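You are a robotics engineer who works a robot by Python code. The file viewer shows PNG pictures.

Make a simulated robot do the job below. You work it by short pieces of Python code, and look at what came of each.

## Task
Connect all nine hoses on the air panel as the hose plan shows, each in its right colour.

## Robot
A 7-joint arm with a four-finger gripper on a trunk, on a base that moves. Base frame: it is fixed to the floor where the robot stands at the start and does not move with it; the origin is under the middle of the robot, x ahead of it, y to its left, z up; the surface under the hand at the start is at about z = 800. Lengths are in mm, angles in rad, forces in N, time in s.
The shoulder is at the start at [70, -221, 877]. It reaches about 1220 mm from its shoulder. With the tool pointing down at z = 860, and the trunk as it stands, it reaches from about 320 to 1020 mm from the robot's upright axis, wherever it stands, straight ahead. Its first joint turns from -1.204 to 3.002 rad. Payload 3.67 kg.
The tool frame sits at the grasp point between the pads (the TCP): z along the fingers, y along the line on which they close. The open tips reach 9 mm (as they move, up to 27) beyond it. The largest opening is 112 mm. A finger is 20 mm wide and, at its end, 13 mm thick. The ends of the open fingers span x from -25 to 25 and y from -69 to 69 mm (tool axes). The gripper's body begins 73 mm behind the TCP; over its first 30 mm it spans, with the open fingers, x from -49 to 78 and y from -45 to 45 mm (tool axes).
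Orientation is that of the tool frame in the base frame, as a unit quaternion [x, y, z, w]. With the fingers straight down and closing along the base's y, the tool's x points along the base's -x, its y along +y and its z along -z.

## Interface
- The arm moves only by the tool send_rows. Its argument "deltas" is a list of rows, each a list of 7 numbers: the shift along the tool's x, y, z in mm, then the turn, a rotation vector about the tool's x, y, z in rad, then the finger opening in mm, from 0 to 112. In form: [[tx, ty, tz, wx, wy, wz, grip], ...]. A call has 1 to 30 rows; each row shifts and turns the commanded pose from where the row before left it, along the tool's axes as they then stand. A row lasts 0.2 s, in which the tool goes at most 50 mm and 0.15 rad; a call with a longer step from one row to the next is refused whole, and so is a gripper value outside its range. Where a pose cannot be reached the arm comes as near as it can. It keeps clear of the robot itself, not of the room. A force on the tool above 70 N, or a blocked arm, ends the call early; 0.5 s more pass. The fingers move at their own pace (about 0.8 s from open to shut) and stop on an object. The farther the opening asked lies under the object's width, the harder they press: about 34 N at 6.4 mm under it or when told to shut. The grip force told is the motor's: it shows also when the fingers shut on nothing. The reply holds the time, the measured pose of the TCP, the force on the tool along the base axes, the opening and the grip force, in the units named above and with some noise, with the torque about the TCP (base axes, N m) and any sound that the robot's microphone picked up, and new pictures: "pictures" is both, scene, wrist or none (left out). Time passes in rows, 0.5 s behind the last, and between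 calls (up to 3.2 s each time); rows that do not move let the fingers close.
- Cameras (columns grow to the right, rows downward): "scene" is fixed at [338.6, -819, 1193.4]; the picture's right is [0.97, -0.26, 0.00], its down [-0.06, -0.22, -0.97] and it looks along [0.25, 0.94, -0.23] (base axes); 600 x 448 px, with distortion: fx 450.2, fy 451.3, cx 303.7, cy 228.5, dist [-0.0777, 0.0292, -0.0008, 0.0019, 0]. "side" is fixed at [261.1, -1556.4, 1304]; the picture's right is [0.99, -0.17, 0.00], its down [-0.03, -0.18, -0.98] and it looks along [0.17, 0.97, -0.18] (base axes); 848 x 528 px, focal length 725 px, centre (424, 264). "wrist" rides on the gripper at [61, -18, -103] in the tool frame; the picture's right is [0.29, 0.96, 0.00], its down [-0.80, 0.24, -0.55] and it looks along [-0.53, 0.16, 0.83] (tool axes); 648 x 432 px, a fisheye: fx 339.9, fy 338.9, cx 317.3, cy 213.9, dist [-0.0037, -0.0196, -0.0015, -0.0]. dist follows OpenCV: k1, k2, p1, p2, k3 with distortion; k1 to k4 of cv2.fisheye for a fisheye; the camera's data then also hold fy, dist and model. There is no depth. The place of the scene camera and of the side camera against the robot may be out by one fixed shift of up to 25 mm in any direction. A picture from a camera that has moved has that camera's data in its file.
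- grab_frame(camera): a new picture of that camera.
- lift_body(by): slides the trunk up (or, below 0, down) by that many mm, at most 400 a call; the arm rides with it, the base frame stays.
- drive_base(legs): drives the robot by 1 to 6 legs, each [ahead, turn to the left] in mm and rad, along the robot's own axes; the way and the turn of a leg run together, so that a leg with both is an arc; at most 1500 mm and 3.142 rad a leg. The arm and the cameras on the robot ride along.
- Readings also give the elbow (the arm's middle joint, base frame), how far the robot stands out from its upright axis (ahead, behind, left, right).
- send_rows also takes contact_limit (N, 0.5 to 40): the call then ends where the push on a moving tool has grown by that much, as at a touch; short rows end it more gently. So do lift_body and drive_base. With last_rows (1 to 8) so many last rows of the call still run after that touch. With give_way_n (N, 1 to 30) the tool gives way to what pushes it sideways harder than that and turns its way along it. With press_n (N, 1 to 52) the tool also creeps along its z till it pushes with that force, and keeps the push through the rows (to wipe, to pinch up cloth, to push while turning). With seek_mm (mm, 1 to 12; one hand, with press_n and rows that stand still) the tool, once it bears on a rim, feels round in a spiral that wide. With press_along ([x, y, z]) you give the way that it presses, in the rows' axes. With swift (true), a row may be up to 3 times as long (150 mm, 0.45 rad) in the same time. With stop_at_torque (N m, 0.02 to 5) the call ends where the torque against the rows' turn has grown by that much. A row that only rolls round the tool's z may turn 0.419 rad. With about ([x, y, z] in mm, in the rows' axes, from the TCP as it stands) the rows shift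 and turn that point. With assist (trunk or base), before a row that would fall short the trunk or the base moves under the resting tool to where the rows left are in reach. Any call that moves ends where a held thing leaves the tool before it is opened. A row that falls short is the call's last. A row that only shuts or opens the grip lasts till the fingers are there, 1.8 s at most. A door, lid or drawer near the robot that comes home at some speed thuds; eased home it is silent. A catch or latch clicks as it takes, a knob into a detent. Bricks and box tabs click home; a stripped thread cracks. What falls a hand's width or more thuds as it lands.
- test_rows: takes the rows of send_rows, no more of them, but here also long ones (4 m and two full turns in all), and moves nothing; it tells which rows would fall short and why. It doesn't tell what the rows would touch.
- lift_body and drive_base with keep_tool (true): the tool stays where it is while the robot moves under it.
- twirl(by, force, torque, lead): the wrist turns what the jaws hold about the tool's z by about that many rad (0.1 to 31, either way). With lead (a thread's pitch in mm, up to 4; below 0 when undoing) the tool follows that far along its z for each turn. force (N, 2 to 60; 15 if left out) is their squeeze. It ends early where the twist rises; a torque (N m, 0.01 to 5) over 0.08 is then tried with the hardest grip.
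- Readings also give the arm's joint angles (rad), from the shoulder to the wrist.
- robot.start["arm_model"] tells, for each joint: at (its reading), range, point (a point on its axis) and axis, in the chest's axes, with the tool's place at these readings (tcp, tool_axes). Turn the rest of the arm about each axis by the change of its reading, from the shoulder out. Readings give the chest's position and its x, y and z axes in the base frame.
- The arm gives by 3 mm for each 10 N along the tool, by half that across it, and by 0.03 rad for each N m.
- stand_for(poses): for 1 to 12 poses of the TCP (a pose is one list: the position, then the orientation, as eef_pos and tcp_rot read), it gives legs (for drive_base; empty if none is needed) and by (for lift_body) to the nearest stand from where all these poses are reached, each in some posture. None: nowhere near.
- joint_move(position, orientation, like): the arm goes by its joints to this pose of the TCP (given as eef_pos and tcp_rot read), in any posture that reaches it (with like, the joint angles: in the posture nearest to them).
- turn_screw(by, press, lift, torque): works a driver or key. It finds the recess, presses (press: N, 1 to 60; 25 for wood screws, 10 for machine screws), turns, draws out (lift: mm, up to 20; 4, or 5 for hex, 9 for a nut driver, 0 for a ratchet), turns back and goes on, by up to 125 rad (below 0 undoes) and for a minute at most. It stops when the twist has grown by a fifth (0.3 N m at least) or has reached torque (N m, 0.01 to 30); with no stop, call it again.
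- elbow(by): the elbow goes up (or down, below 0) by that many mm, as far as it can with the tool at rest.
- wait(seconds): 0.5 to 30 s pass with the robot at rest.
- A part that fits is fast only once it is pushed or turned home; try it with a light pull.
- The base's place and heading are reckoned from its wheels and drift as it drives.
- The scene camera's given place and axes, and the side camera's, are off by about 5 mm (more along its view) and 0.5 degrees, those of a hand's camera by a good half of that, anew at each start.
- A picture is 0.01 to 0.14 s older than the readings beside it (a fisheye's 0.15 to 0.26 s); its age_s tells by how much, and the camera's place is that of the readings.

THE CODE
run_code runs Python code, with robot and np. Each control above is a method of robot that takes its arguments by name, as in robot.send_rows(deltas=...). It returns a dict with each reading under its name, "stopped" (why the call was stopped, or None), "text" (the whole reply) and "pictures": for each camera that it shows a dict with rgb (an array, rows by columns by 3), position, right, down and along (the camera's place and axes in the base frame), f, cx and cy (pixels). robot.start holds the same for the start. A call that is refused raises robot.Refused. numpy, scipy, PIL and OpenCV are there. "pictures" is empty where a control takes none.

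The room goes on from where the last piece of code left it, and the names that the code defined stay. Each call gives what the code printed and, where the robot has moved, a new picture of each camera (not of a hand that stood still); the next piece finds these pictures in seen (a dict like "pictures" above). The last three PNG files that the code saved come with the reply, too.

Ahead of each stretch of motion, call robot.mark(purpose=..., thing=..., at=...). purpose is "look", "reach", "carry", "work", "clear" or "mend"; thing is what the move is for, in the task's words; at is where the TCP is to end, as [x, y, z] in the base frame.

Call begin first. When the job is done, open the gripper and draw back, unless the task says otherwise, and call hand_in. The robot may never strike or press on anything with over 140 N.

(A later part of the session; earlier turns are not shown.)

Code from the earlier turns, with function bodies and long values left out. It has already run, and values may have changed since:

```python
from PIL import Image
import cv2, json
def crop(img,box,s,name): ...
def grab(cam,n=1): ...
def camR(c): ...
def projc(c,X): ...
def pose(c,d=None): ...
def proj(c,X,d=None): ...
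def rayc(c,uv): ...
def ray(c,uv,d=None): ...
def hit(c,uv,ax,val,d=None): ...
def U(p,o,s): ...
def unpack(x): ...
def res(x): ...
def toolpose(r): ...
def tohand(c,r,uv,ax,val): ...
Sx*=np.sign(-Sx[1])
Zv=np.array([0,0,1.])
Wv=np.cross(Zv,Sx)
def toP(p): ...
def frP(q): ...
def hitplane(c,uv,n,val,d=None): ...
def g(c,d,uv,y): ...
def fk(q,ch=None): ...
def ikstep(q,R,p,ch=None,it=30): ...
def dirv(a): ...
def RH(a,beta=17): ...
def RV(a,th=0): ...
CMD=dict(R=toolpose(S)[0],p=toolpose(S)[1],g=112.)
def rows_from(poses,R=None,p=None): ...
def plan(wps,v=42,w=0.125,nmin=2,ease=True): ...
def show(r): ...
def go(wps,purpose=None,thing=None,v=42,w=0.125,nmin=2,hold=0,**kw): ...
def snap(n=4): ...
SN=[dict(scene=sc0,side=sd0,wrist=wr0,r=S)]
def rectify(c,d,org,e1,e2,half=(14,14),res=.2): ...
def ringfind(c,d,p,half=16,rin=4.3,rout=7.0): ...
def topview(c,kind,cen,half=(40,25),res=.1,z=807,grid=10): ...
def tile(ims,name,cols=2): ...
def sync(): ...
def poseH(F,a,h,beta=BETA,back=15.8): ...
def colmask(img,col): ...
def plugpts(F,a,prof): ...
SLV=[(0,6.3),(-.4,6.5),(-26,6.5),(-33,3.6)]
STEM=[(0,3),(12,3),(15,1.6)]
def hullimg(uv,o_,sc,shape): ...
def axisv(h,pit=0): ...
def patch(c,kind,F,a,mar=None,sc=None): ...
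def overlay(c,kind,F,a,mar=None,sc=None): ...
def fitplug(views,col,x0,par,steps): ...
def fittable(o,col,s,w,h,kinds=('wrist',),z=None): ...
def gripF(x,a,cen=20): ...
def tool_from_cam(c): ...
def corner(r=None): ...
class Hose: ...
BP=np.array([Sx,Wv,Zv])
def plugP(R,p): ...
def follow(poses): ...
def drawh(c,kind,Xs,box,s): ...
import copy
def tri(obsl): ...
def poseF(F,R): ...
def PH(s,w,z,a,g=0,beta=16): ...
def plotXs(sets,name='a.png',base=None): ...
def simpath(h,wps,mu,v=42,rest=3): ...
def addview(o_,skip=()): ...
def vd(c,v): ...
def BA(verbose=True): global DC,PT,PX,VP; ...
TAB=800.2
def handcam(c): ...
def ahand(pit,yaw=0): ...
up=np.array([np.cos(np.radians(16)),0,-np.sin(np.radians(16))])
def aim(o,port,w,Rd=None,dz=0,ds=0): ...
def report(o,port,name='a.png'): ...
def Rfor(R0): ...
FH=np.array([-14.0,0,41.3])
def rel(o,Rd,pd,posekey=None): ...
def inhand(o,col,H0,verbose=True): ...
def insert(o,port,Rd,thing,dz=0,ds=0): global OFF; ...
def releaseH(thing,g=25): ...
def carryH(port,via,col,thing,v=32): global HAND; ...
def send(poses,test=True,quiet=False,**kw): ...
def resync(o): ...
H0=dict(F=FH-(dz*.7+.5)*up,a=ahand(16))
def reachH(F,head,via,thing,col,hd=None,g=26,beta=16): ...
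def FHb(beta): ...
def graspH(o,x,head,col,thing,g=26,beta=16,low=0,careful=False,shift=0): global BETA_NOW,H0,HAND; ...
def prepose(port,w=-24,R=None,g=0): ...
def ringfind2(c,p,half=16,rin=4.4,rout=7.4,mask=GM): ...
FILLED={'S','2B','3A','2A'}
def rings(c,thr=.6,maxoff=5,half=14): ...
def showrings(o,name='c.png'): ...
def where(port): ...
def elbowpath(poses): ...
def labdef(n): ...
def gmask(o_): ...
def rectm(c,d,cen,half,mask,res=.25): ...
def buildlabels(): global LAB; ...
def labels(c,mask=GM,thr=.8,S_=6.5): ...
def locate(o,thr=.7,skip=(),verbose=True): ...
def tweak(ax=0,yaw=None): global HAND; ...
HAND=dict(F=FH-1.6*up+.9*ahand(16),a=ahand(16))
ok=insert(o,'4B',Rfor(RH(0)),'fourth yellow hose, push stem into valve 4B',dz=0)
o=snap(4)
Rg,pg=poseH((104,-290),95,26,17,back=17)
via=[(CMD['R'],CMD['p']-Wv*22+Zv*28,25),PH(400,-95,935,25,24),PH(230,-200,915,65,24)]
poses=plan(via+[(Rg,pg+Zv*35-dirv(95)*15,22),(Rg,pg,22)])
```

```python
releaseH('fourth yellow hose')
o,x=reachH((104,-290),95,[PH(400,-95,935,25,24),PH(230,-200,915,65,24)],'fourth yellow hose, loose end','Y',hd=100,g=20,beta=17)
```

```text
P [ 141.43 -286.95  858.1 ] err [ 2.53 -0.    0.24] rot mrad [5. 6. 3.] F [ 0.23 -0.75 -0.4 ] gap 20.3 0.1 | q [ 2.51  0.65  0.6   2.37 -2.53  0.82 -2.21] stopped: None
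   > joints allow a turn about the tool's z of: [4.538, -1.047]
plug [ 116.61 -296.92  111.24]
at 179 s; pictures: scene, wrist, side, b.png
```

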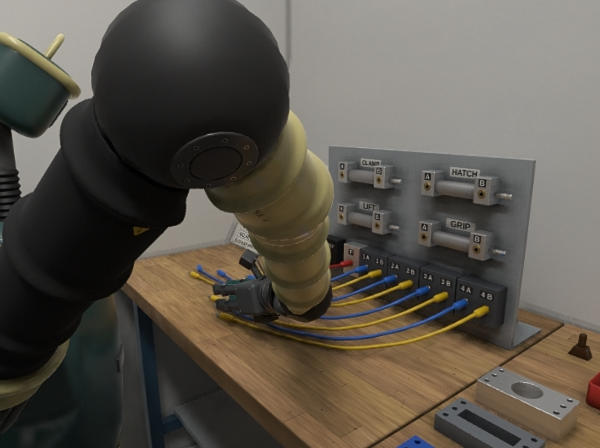

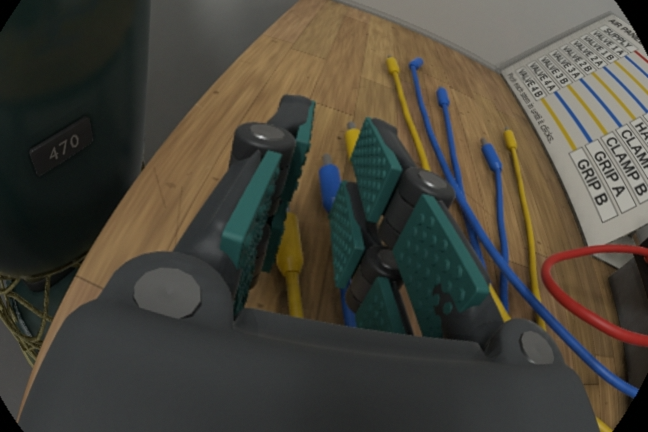

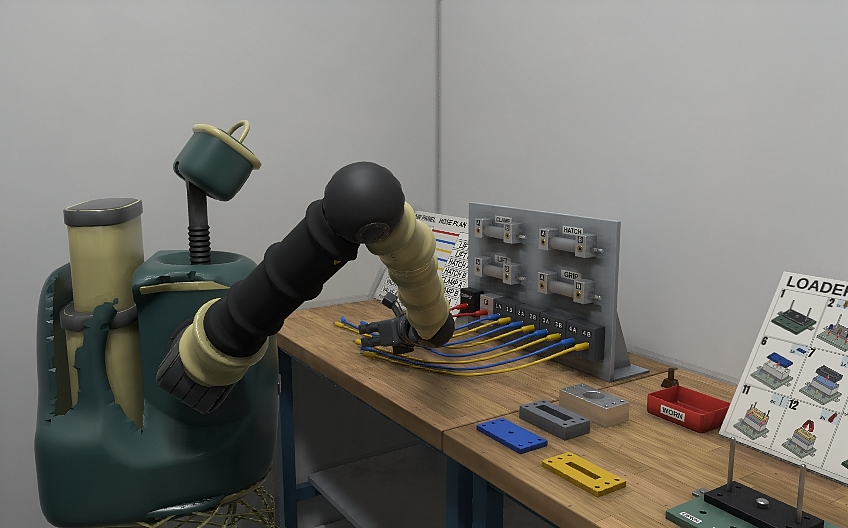

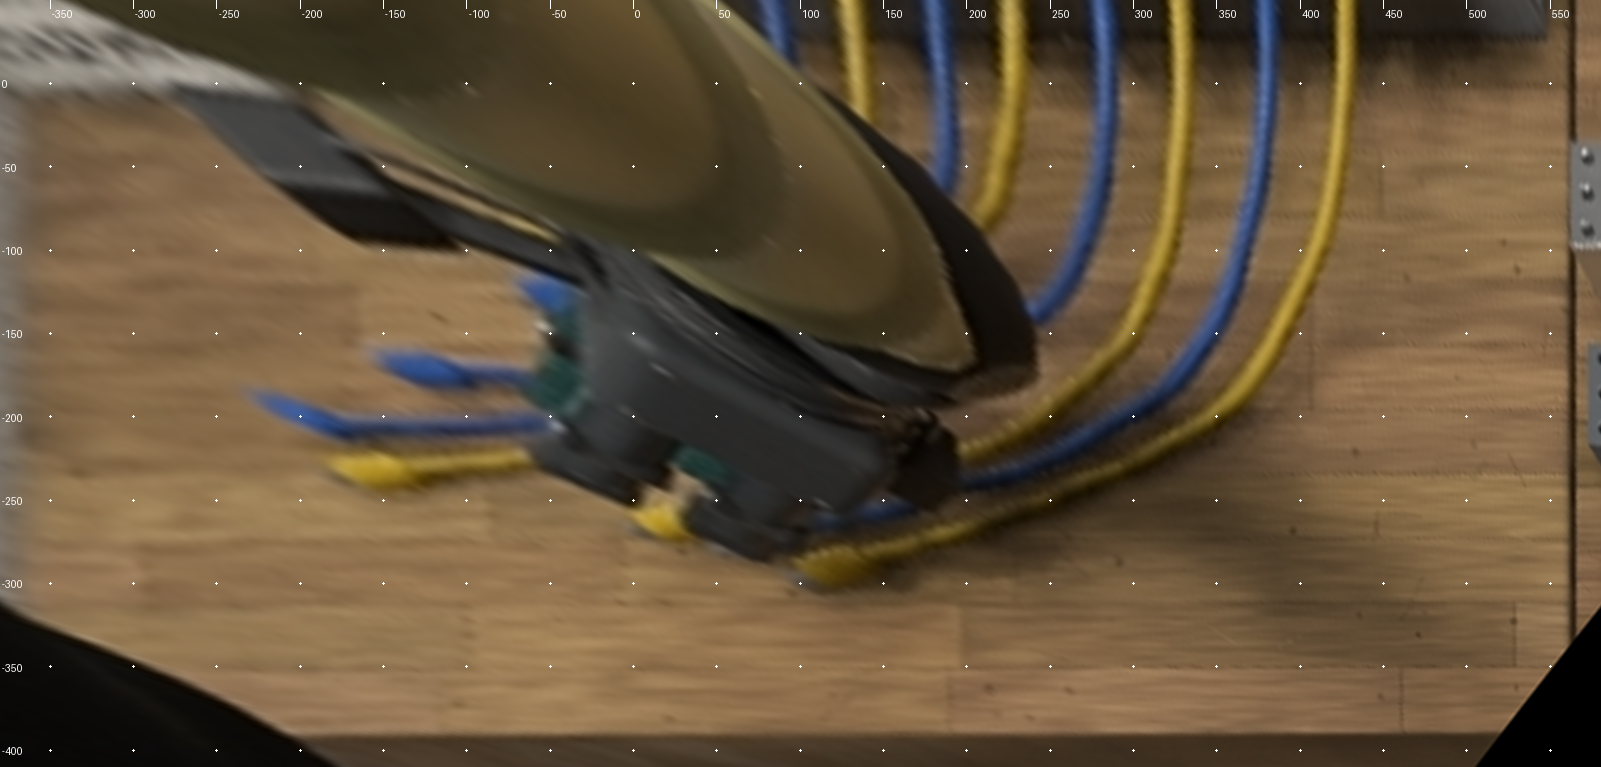

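View a.png

```text
The path a.png is not an absolute path, it should start with `/`. Maybe you meant /a.png?
```

```python
import os; print(os.getcwd())
x,ims=fittable(o,'Y',114,-296,105,kinds=('wrist','scene','side'))
tile(ims,'d.png',3)
topview(o['wrist'],'wrist',(110,-280),(85,45),.11,805).save('e.png')
```

```text
/workdir/runs/start0
plug [ 116.58 -296.75  110.72]
at 179 s; pictures: d.png, e.png
```

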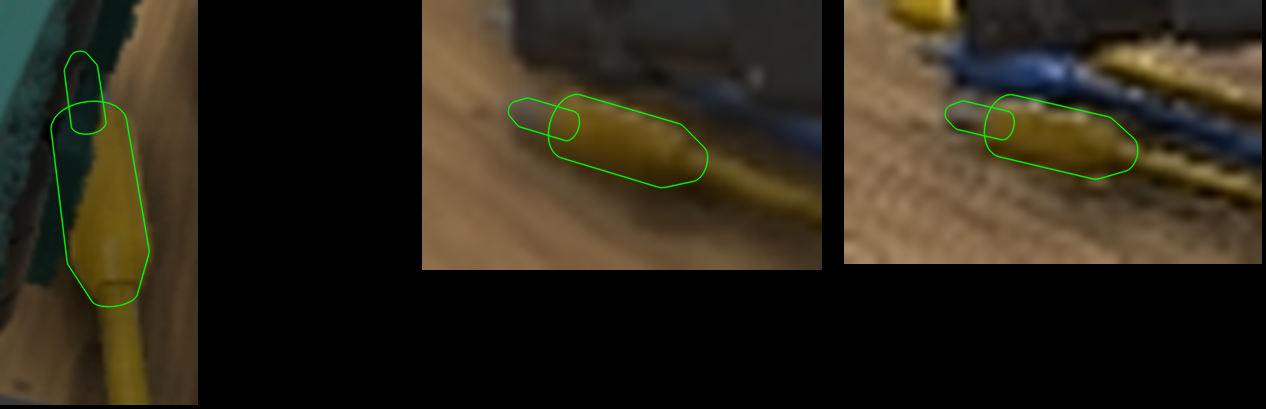

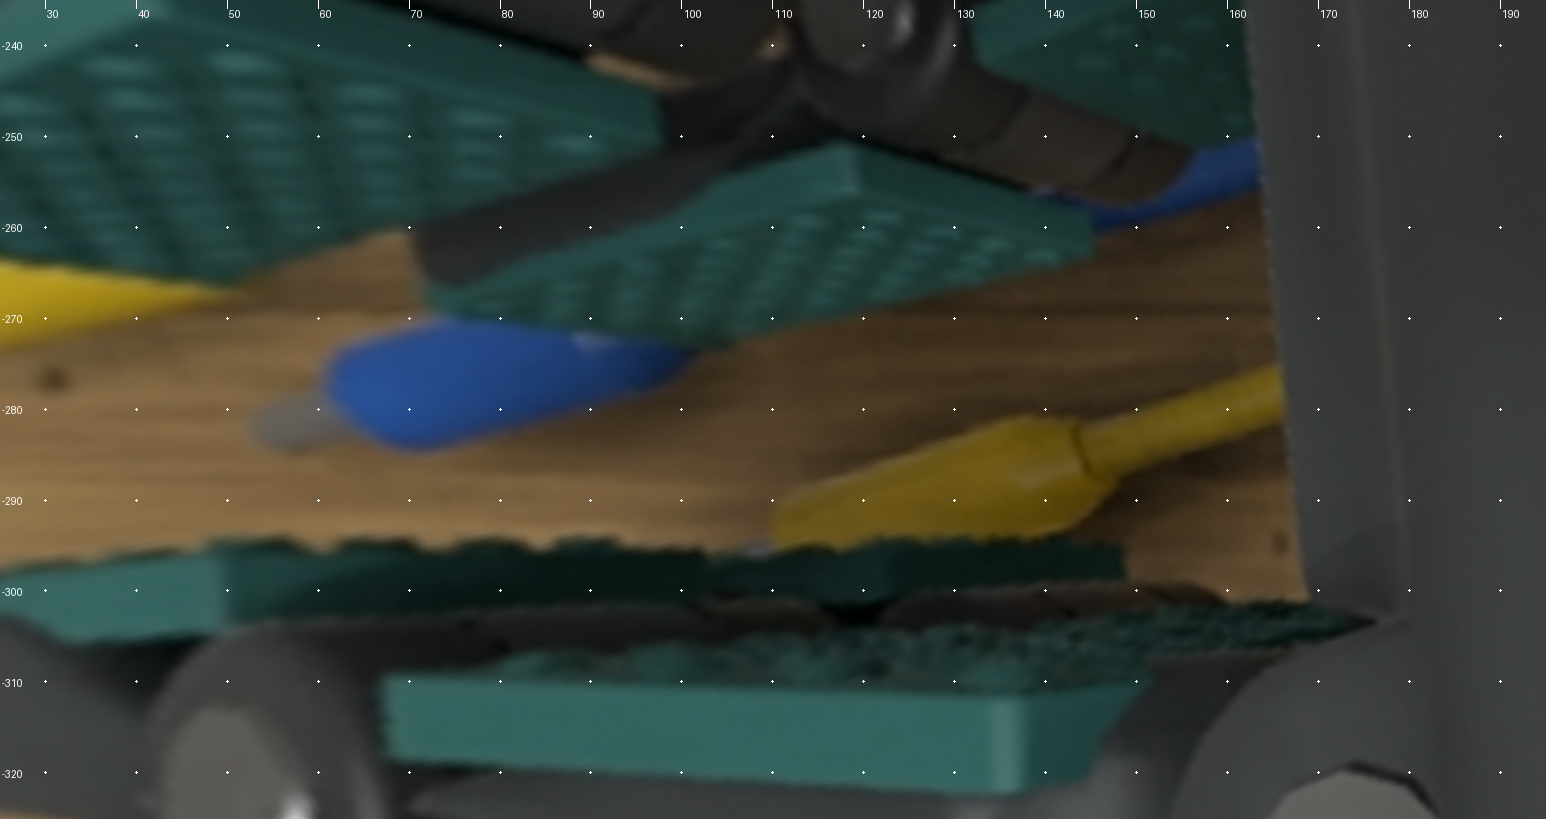

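```python
o=graspH(o,x,105,'Y','fourth yellow hose, loose end',g=20,beta=17,careful=True,shift=-1.5)
print(HAND)
```

```text
delta [  8.88  -1.17 -25.3 ]
Traceback (most recent call last):
  File "code77", line 1, in <module>
    o=graspH(o,x,105,'Y','fourth yellow hose, loose end',g=20,beta=17,careful=True,shift=-1.5)
  File "code53", line 14, in graspH
    r=send(poses,contact_limit=7); dz=tool_from_cam(grab('wrist')[0])[1][2]-pd[2]
  File "code40", line 8, in send
    r=robot.send_rows(deltas=rows[i:i+30],**kw); LAST['r']=r; LOG.append(r)
Refused: row 1 steps farther than a row can; nothing moved
at 179 s; pictures: scene, wrist, side
```

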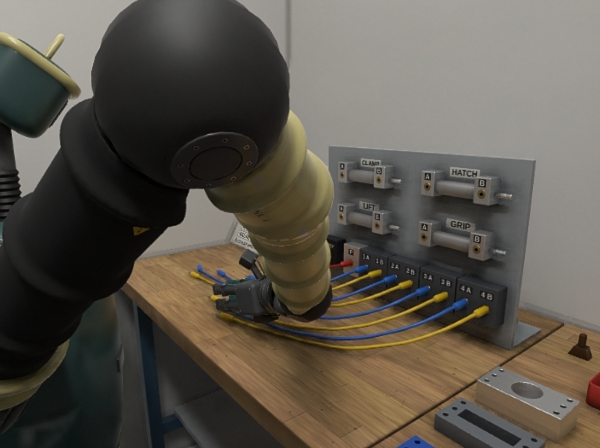

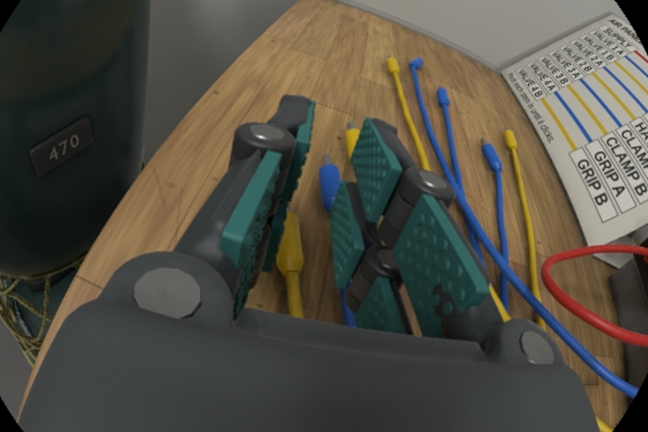

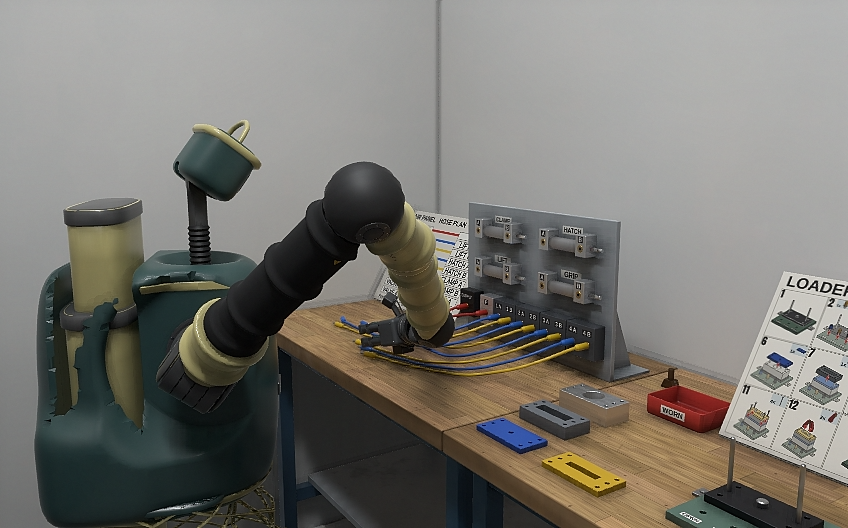

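```python
def graspH(o,x,head,col,thing,g=26,beta=16,low=0,careful=False,shift=0):
    global HAND,H0,BETA_NOW
    BETA_NOW=beta; Fh,ah,uh=FHb(beta)
    Fg=gripF(x,head); Rd=RH(head,beta); pd=frP([Fg[0],Fg[1],TAB+6.5])-Rd@(Fh-.5*ah)
    R,p=rel(o,Rd,pd-Zv*low+Rd[:,1]*shift); print('delta',BP@(p-CMD['p']))
    robot.mark(purpose='reach',thing=thing,at=list(p))
    poses=plan([(R,p+Zv*17,g)],v=12,w=.07,nmin=1,ease=False)+[(R,p+Zv*9,g),(R,p+Zv*4,g),(R,p+Zv*1.5,g),(R,p,g)]
    if careful:
        r=send(poses,contact_limit=7); dz=tool_from_cam(grab('wrist')[0])[1][2]-pd[2]
        if dz>2 or (r['stopped'] and dz>1): print('BLOCKED',dz,BP@np.array(r['ft_torque'])); return snap()
        r=send([(R,CMD['p'],0)]*2)
    else: r=send(poses+[(R,p,0),(R,p,0)])
    o2=snap()
    R2,p2=tool_from_cam(o2['wrist']); dz=p2[2]-pd[2]; print('dz',round(dz,2))
    H0=dict(F=Fh-(dz*.6+.1)*uh,a=ah); HAND=inhand(o2,col,H0); o2['hand']=HAND
    tile([overlay(handcam(o2['wrist']),'wrist',HAND['F'],HAND['a'],30,5)]+[overlay(o2[k],k,p2+R2@HAND['F'],R2@HAND['a'],14,10) for k in ('scene','side')],'c.png',3)
    assert 11.5<r['finger_gap']<14.5
    resync(o2); return o2
o=graspH(o,x,105,'Y','fourth yellow hose, loose end',g=20,beta=17,careful=True,shift=-1.5)
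print(HAND)
```

```text
delta [  8.88  -1.17 -25.3 ]
P [ 150.01 -288.74  832.8 ] err [ 2.23 -0.62  0.24] rot mrad [3. 2. 1.] F [0.67 0.8  0.  ] gap 20.3 0.1 | q [ 2.47  0.55  0.55  2.29 -2.6   0.99 -2.27] stopped: None
   > joints allow a turn about the tool's z of: [3.316, -0.873]
P [ 150.37 -288.67  832.7 ] err [ 2.58 -0.55  0.14] rot mrad [3. 2. 1.] F [ 0.   -0.76  0.5 ] gap 13.0 33.6 | q [ 2.47  0.55  0.55  2.29 -2.6   0.99 -2.27] stopped: None
   > mean force: [-0.11, 0.23, 0.51]
   > joints allow a turn about the tool's z of: [3.316, -0.873]
dz -0.38
in hand raw axial, yaw -2.46 2.09
{'F': array([-14.44,  -0.14,  38.37]), 'a': array([ 0.29, -0.01,  0.96])}
at 181 s; pictures: scene, wrist, side, c.png
```

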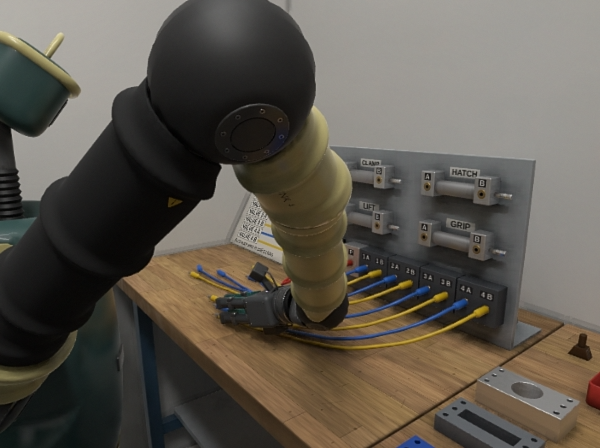

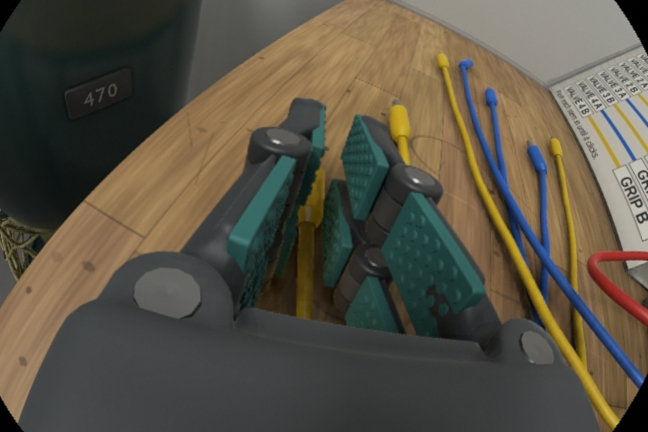

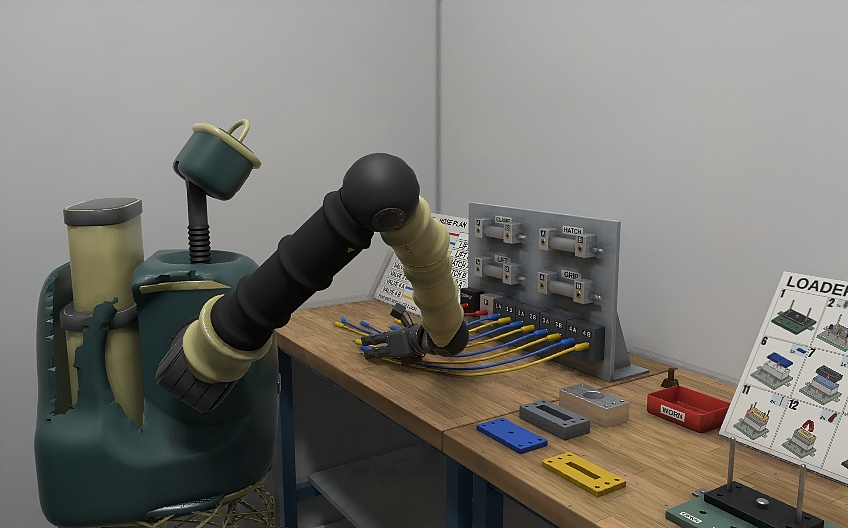

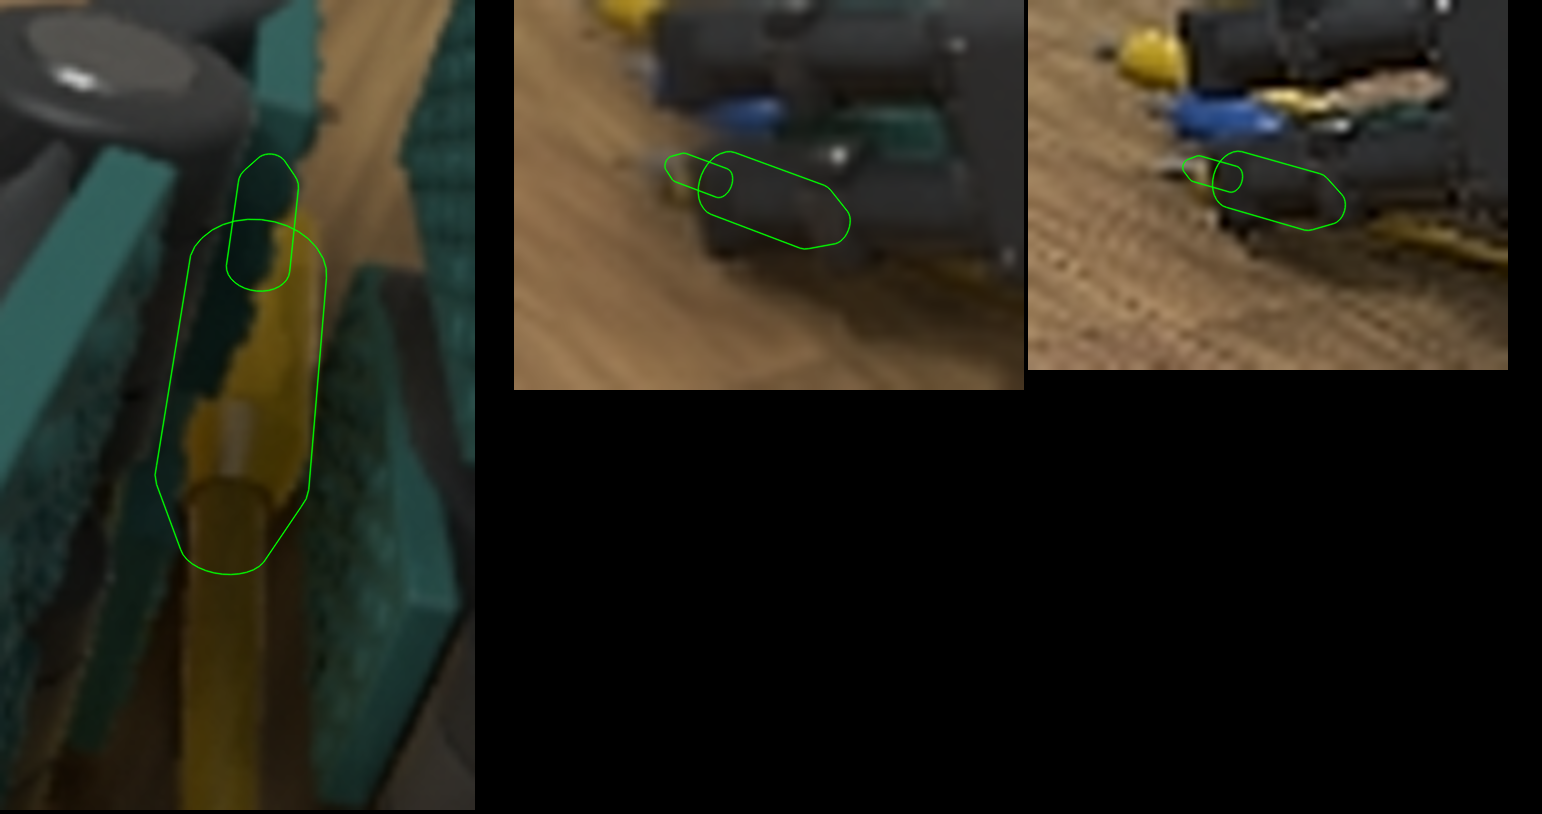

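```python
tweak(2.2)
def hoseto(port,pts):
    Fp,ap=plugP(CMD['R'],CMD['p']); P0=toP(PT[port])
    X=[Fp,Fp-33*ap]+[np.array(p,float) for p in pts]+[P0+[0,-33,0],P0]
    h=Hose(X,483,Lg=115); h.Bf=lambda u:(P0,np.array([0,1.,0])); h.run(1.5,A=lambda u:(Fp,ap),B=h.Bf); return h
def simc(h,wps,v=32,k=5):
    h=copy.deepcopy(h); f,T=follow(plan(wps,v=v)); Xs=[h.x.copy()]
    for i in range(k): h.run(T/k,A=lambda u:f((i+u)/k),B=h.Bf); Xs.append(h.x.copy())
    h.run(2,A=lambda u:f(1),B=h.Bf); Xs.append(h.x.copy()); return h,Xs
h=hoseto('4B',[(250,-252,803),(350,-205,806),(440,-140,840),(495,-70,868)])
OFF=np.zeros(3)
via=[PH(150,-280,865,98,0,17),PH(250,-205,935,65,0,17),PH(380,-105,975,25,0,17),PH(465,-48,978,3,0,17)]
wps=[(CMD['R'],CMD['p']+Zv*22,0)]+via+[prepose('GB')]
hY4,Xs=simc(h,wps)
plotXs([(X,c) for X,c in zip(Xs,['black','red','orange','green','cyan','blue','purple'])],'a.png',base=[])
poses=plan(wps,v=32); print(len(poses)); elbowpath(poses); print(robot.test_rows(deltas=rows_from(poses)[:30])['text'])
```

```text
Traceback (most recent call last):
  File "code79", line 15, in <module>
    plotXs([(X,c) for X,c in zip(Xs,['black','red','orange','green','cyan','blue','purple'])],'a.png',base=[])
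    ~~~~~~^^^^^^^^^^^^^^^^^^^^^^^^^^^^^^^^^^^^^^^^^^^^^^^^^^^^^^^^^^^^^^^^^^^^^^^^^^^^^^^^^^^^^^^^^^^^^^^^^^^^
  File "code20", line 13, in plotXs
    q=toP(PT[n]); u=P2([q])[0]; d.ellipse([u[0]-8,u[1]-8,u[0]+8,u[1]+8],outline='black'); d.text((u[0]+8,u[1]-18),n,fill='black')
          ~~^^^
KeyError: 'toP'
at 181 s; pictures: none, as the robot has not moved
```

```python
names=list(PT.keys())[:18]
plotXs([(X,c) for X,c in zip(Xs,['black','red','orange','green','cyan','blue','purple'])],'a.png',base=[])
poses=plan(wps,v=32); print(len(poses)); elbowpath(poses); print(robot.test_rows(deltas=rows_from(poses)[:30])['text'])
```

```text
19
elbow max w -522.0 min z 1172.0 end [ 659. -699. 1174.] q [ 2.72  0.91  0.6   2.18 -2.46 -0.46 -1.57]
every row is in reach
at 181 s; pictures: scene, wrist, side, a.png
```

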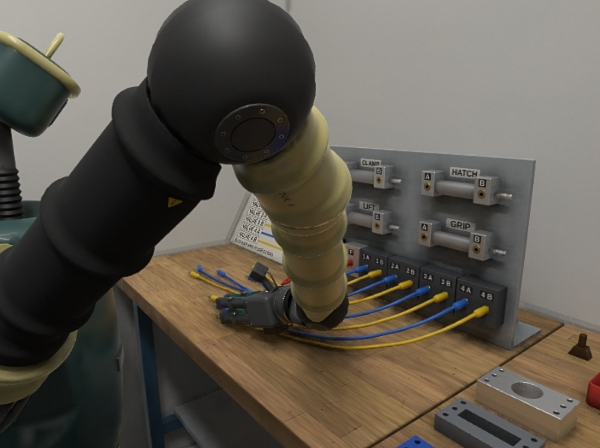

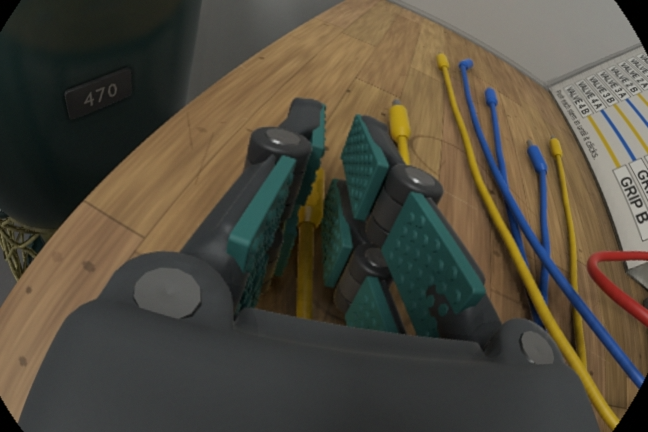

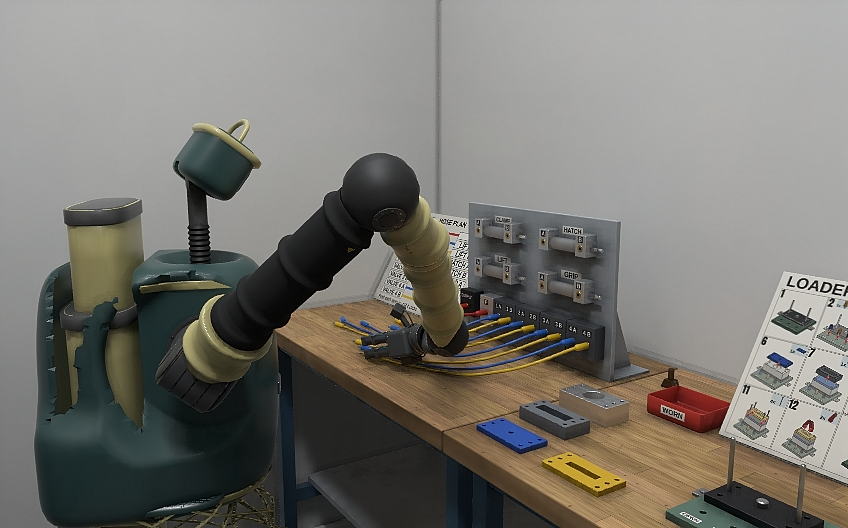

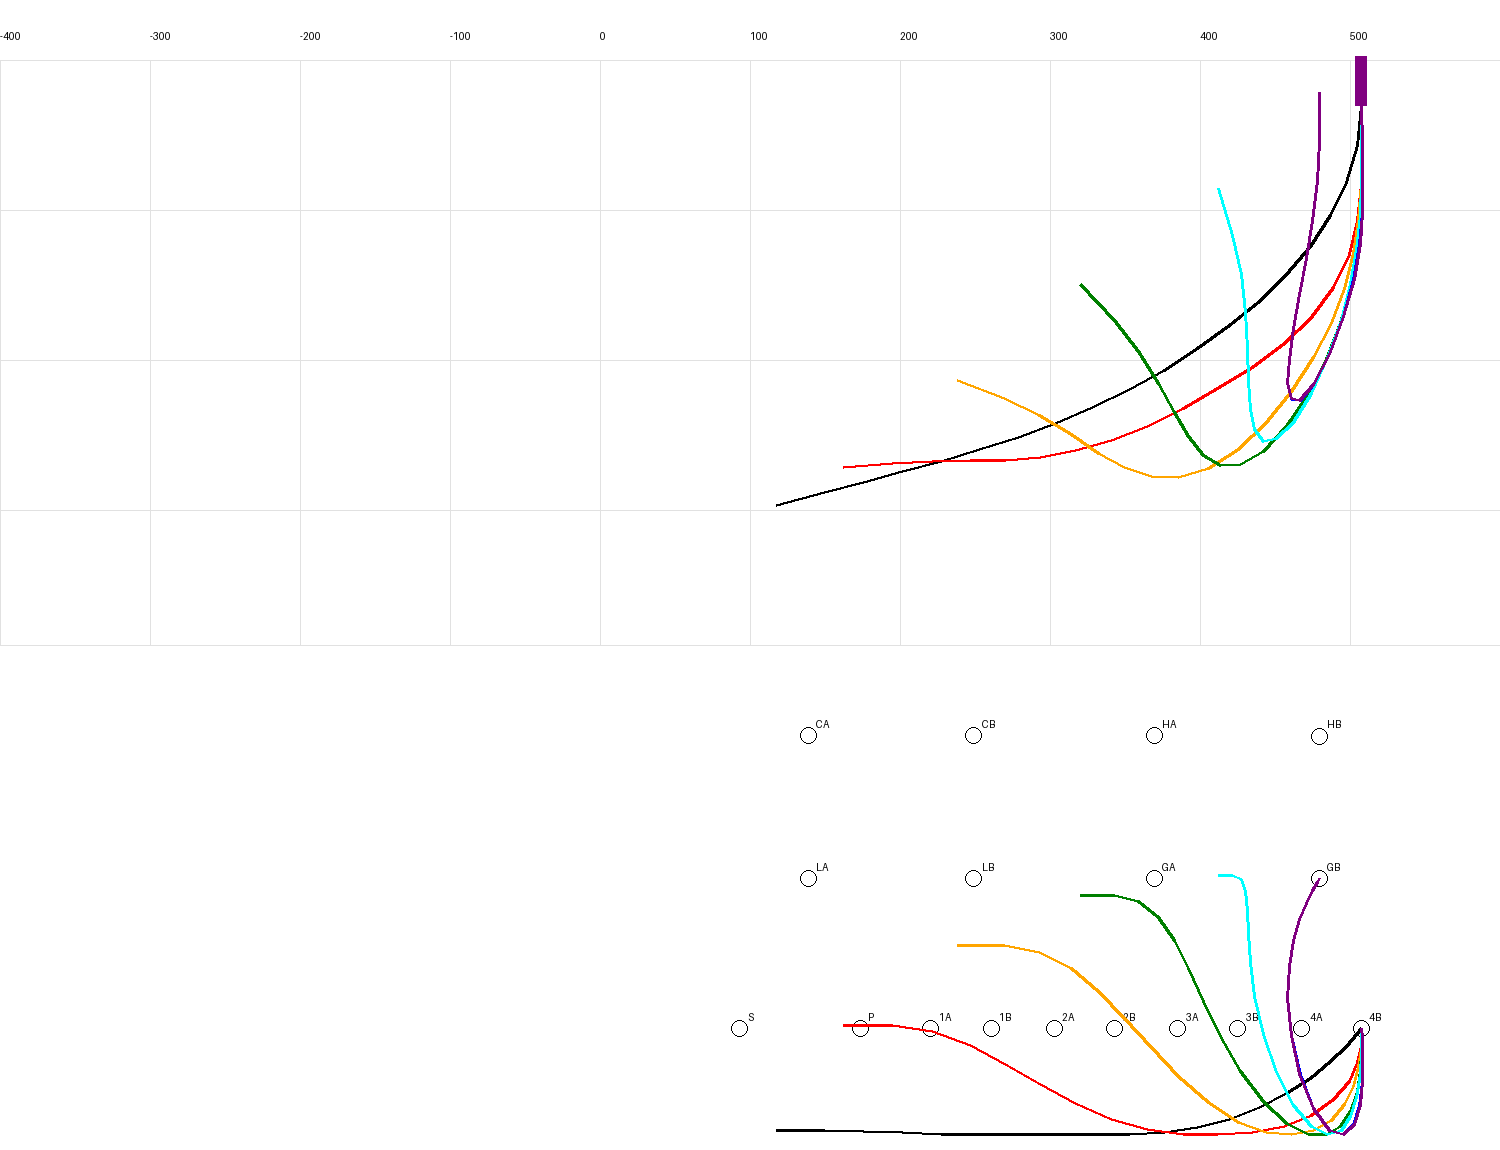

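```python
o=carryH('GB',via,'Y','fourth yellow hose, loose end to GRIP B')
showrings(o,'c.png'); print(HAND)
```

```text
P [477.39 -54.8  999.4 ] err [-2.13  1.4   0.06] rot mrad [-1.  3. -5.] F [ 0.37 -0.92  0.2 ] gap 13.0 33.9 | q [ 2.63  0.97  0.73  2.18 -2.37 -0.52 -1.7 ] stopped: None
   > joints allow a turn about the tool's z of: [5.236, -1.92]
locate rings ['GA', 'GB'] labels ['GA', '1B', '2A', '2B', '3A'] off [-0.35  0.27 -0.01] [-0.73  1.58  1.04] cost 1.6
in hand raw axial, yaw -4.7 3.89
plug-port [ -2.1  -27.65  -0.99] axis deg [ 1.67 -0.3 ]
{'GA': (0.9, [0.4, -0.2]), 'GB': (0.99, [0.8, 0.0])}
{'F': array([-15.1 ,   0.48,  36.22]), 'a': array([0.29, 0.02, 0.96])}
at 187 s; pictures: scene, wrist, side, a.png, c.png
```

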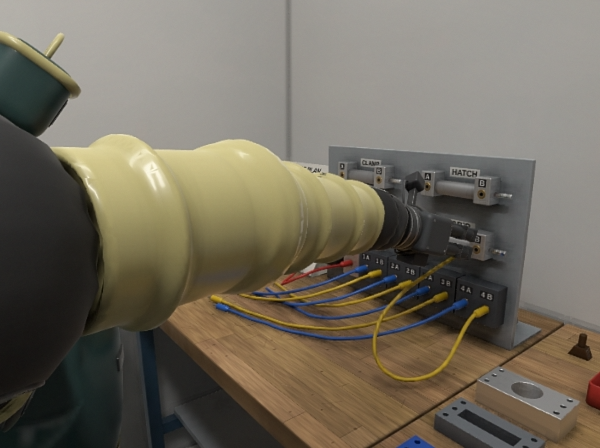

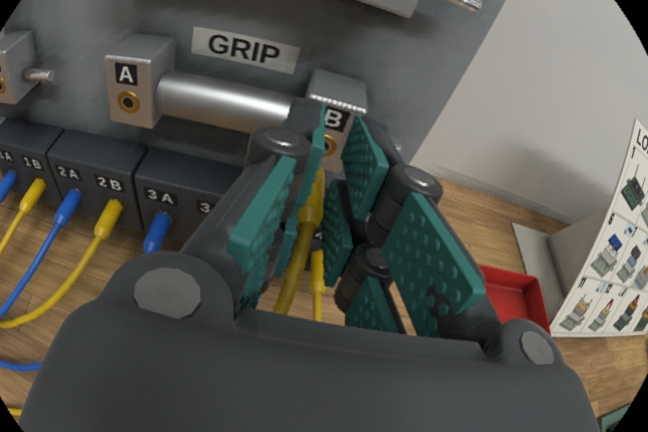

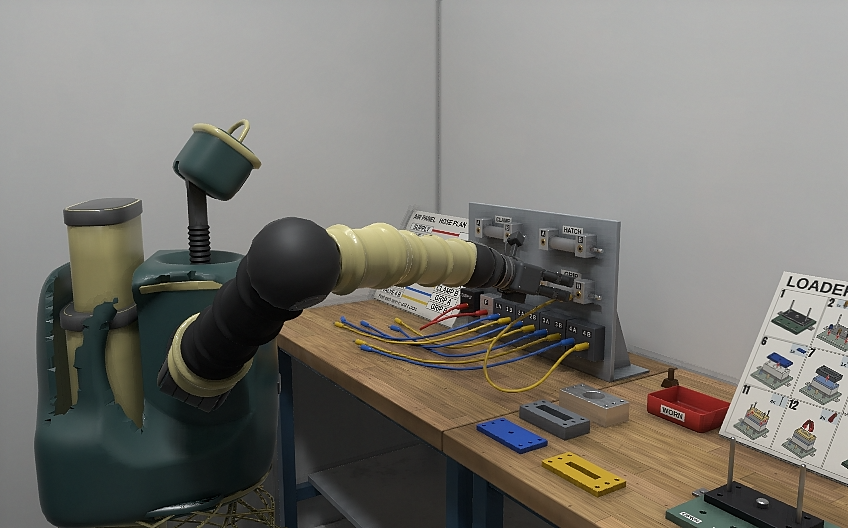

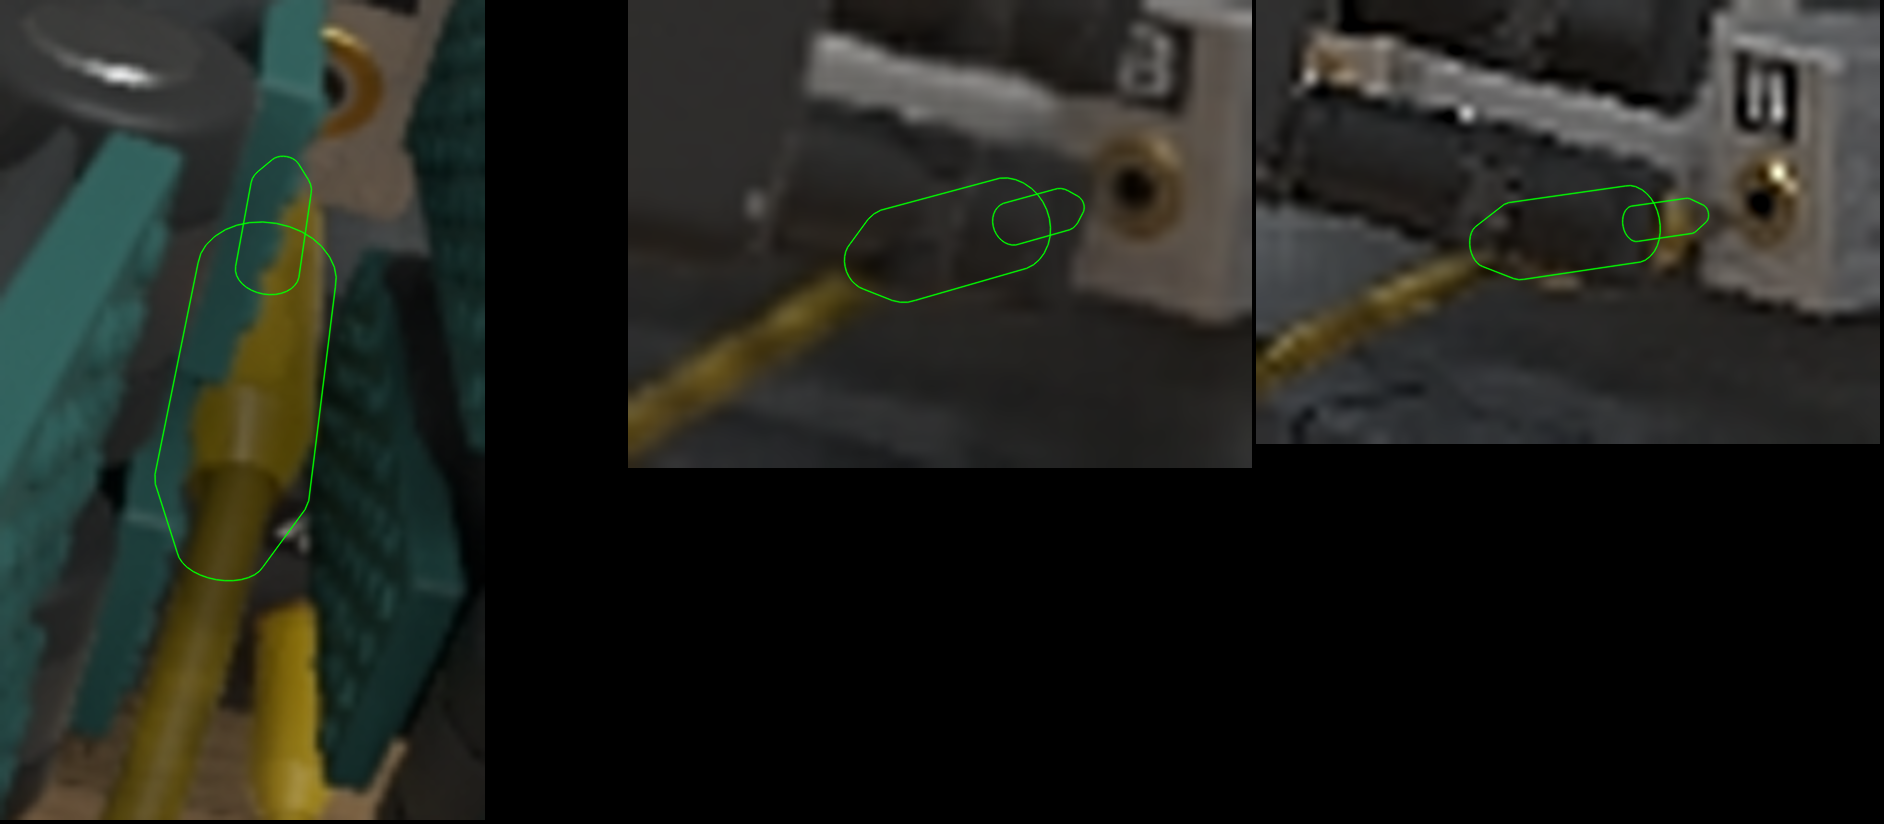

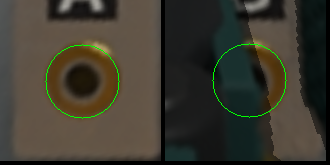

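```python
print(SLV,STEM,H0)
def ov2(c,F,a,cen=None,sc=7):
    ch=handcam(c); uv=proj(ch,FH,DC['wrist'])[0] if cen is None else cen
    lo=np.array([285,150]); im=cv2.resize(c['rgb'][150:250,285:340],None,fx=sc,fy=sc,interpolation=cv2.INTER_CUBIC)
    im=np.clip((im/255.)**.7*255,0,255).astype(np.uint8)
    e1=np.cross(a,[0,1.,0]); e1/=np.linalg.norm(e1); e2=np.cross(a,e1); t=np.linspace(0,2*np.pi,40)[:,None]
    for d,r_ in SLV:
        q=((proj(ch,F+a*d+r_*(np.cos(t)*e1+np.sin(t)*e2),DC['wrist'])-lo+.5)*sc-.5)*16
        cv2.polylines(im,[q.astype(np.int32)],True,(0,255,0),1,cv2.LINE_AA,4)
    return Image.fromarray(im)
a0=H0['a']; prev=[s_ for s_ in SN if abs(s_['r']['clock']-169.4)<.2][0]
ims=[ov2(prev['wrist'],np.array([-15.29,-0.28,42.6]),np.array([.28,-.01,.96]))]+[ov2(o['wrist'],H0['F']+a0*k,a0) for k in (-1.5,0,1.5)]
tile(ims,'a.png',4)
R,p=o['pose']; tile([overlay(o['side'],'side',p+R@(H0['F']+a0*k),R@a0,14,12) for k in (-1.5,0,1.5)],'b.png',3)
```

```text
[(0, 6.3), (-0.4, 6.5), (-26, 6.5), (-33, 3.6)] [(0, 3), (12, 3), (15, 1.6)] {'F': array([-13.43,   0.  ,  41.68]), 'a': array([0.29, 0.  , 0.96])}
at 187 s; pictures: a.png, b.png
```

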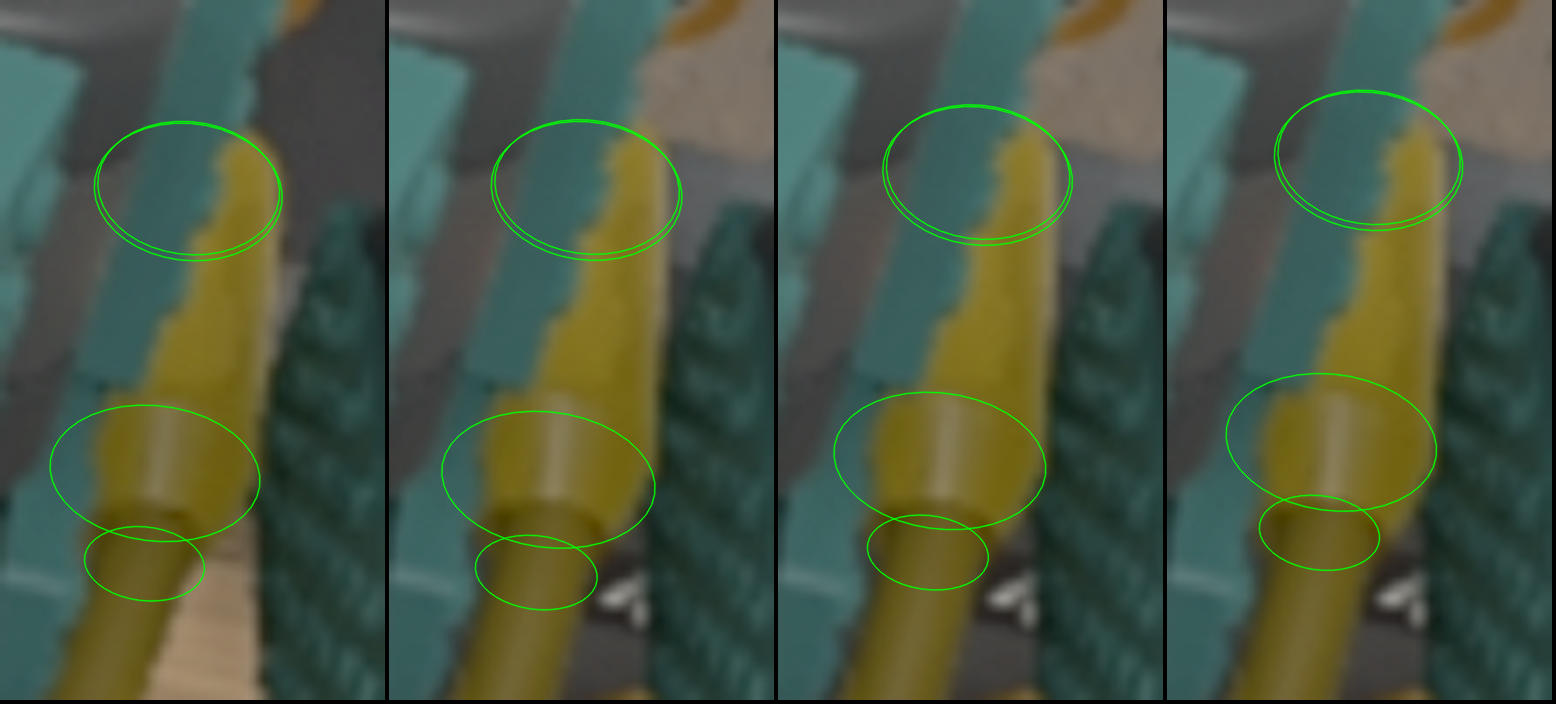

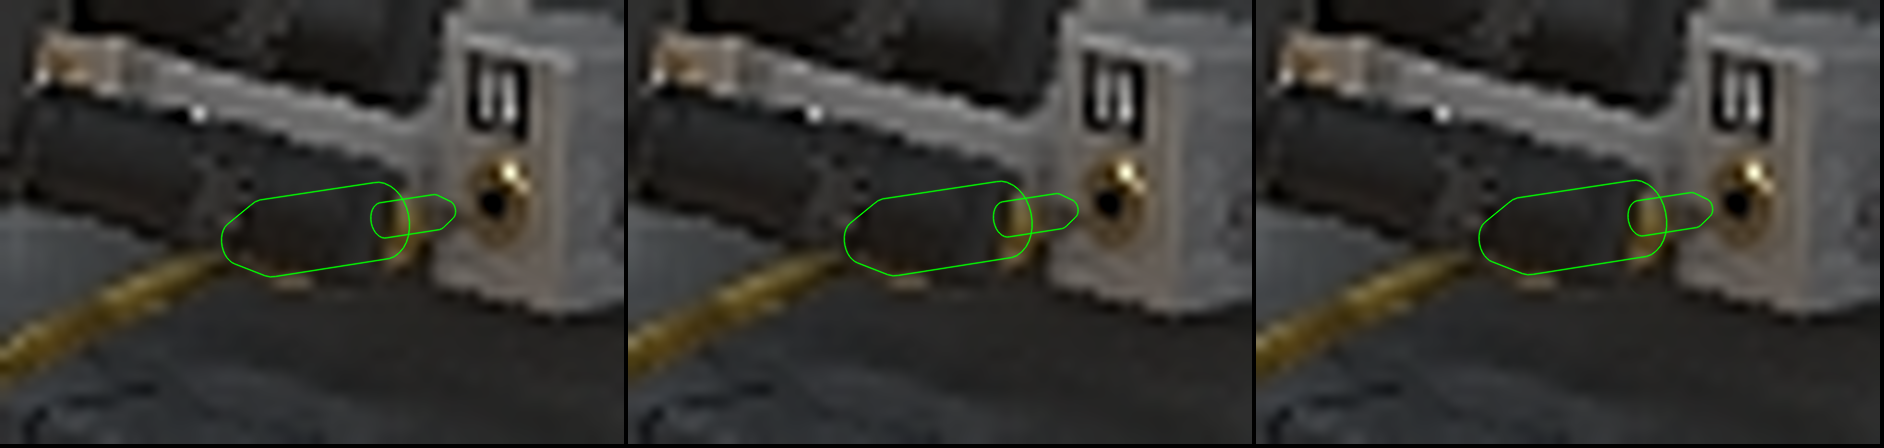

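```python
def zoom(c,kind,cen,half,sc,draw=(),gam=.6):
    uv=proj(c,cen,DC[kind])[0]; lo=np.round(uv-half).astype(int); hi=lo+2*np.array(half)
    im=cv2.resize(c['rgb'][lo[1]:hi[1],lo[0]:hi[0]],None,fx=sc,fy=sc,interpolation=cv2.INTER_CUBIC)
    im=np.clip((im/255.)**gam*290-20,0,255).astype(np.uint8)
    for pts,col,hull in draw:
        q=(((proj(c,pts,DC[kind])-lo+.5)*sc-.5)*16).astype(np.int32)
        cv2.polylines(im,[cv2.convexHull(q) if hull else q],True,col,1,cv2.LINE_AA,4)
    return Image.fromarray(im)
def circ(p,r): t=np.linspace(0,2*np.pi,40)[:,None]; return p+r*(np.cos(t)*Sx+np.sin(t)*Zv)
def zoomport(o,port,H,name,n=16):
    R,p=o['pose']; F,a=p+R@H['F'],R@H['a']; ims=[]
    dr=[(plugpts(F,a,SLV),(0,255,0),1),(plugpts(F,a,STEM),(0,255,0),1),(circ(PT[port],7.4),(255,0,255),0),(circ(PT[port],3),(255,0,255),0)]
    for k in ('scene','side'):
        c=grab(k,n)[0]; ims+=[zoom(c,k,F,(22,13),18),zoom(c,k,F,(22,13),18,dr)]
    tile(ims,name,2)
zoomport(o,'GB',H0,'a.png')
```

```text
at 187 s; pictures: a.png
```

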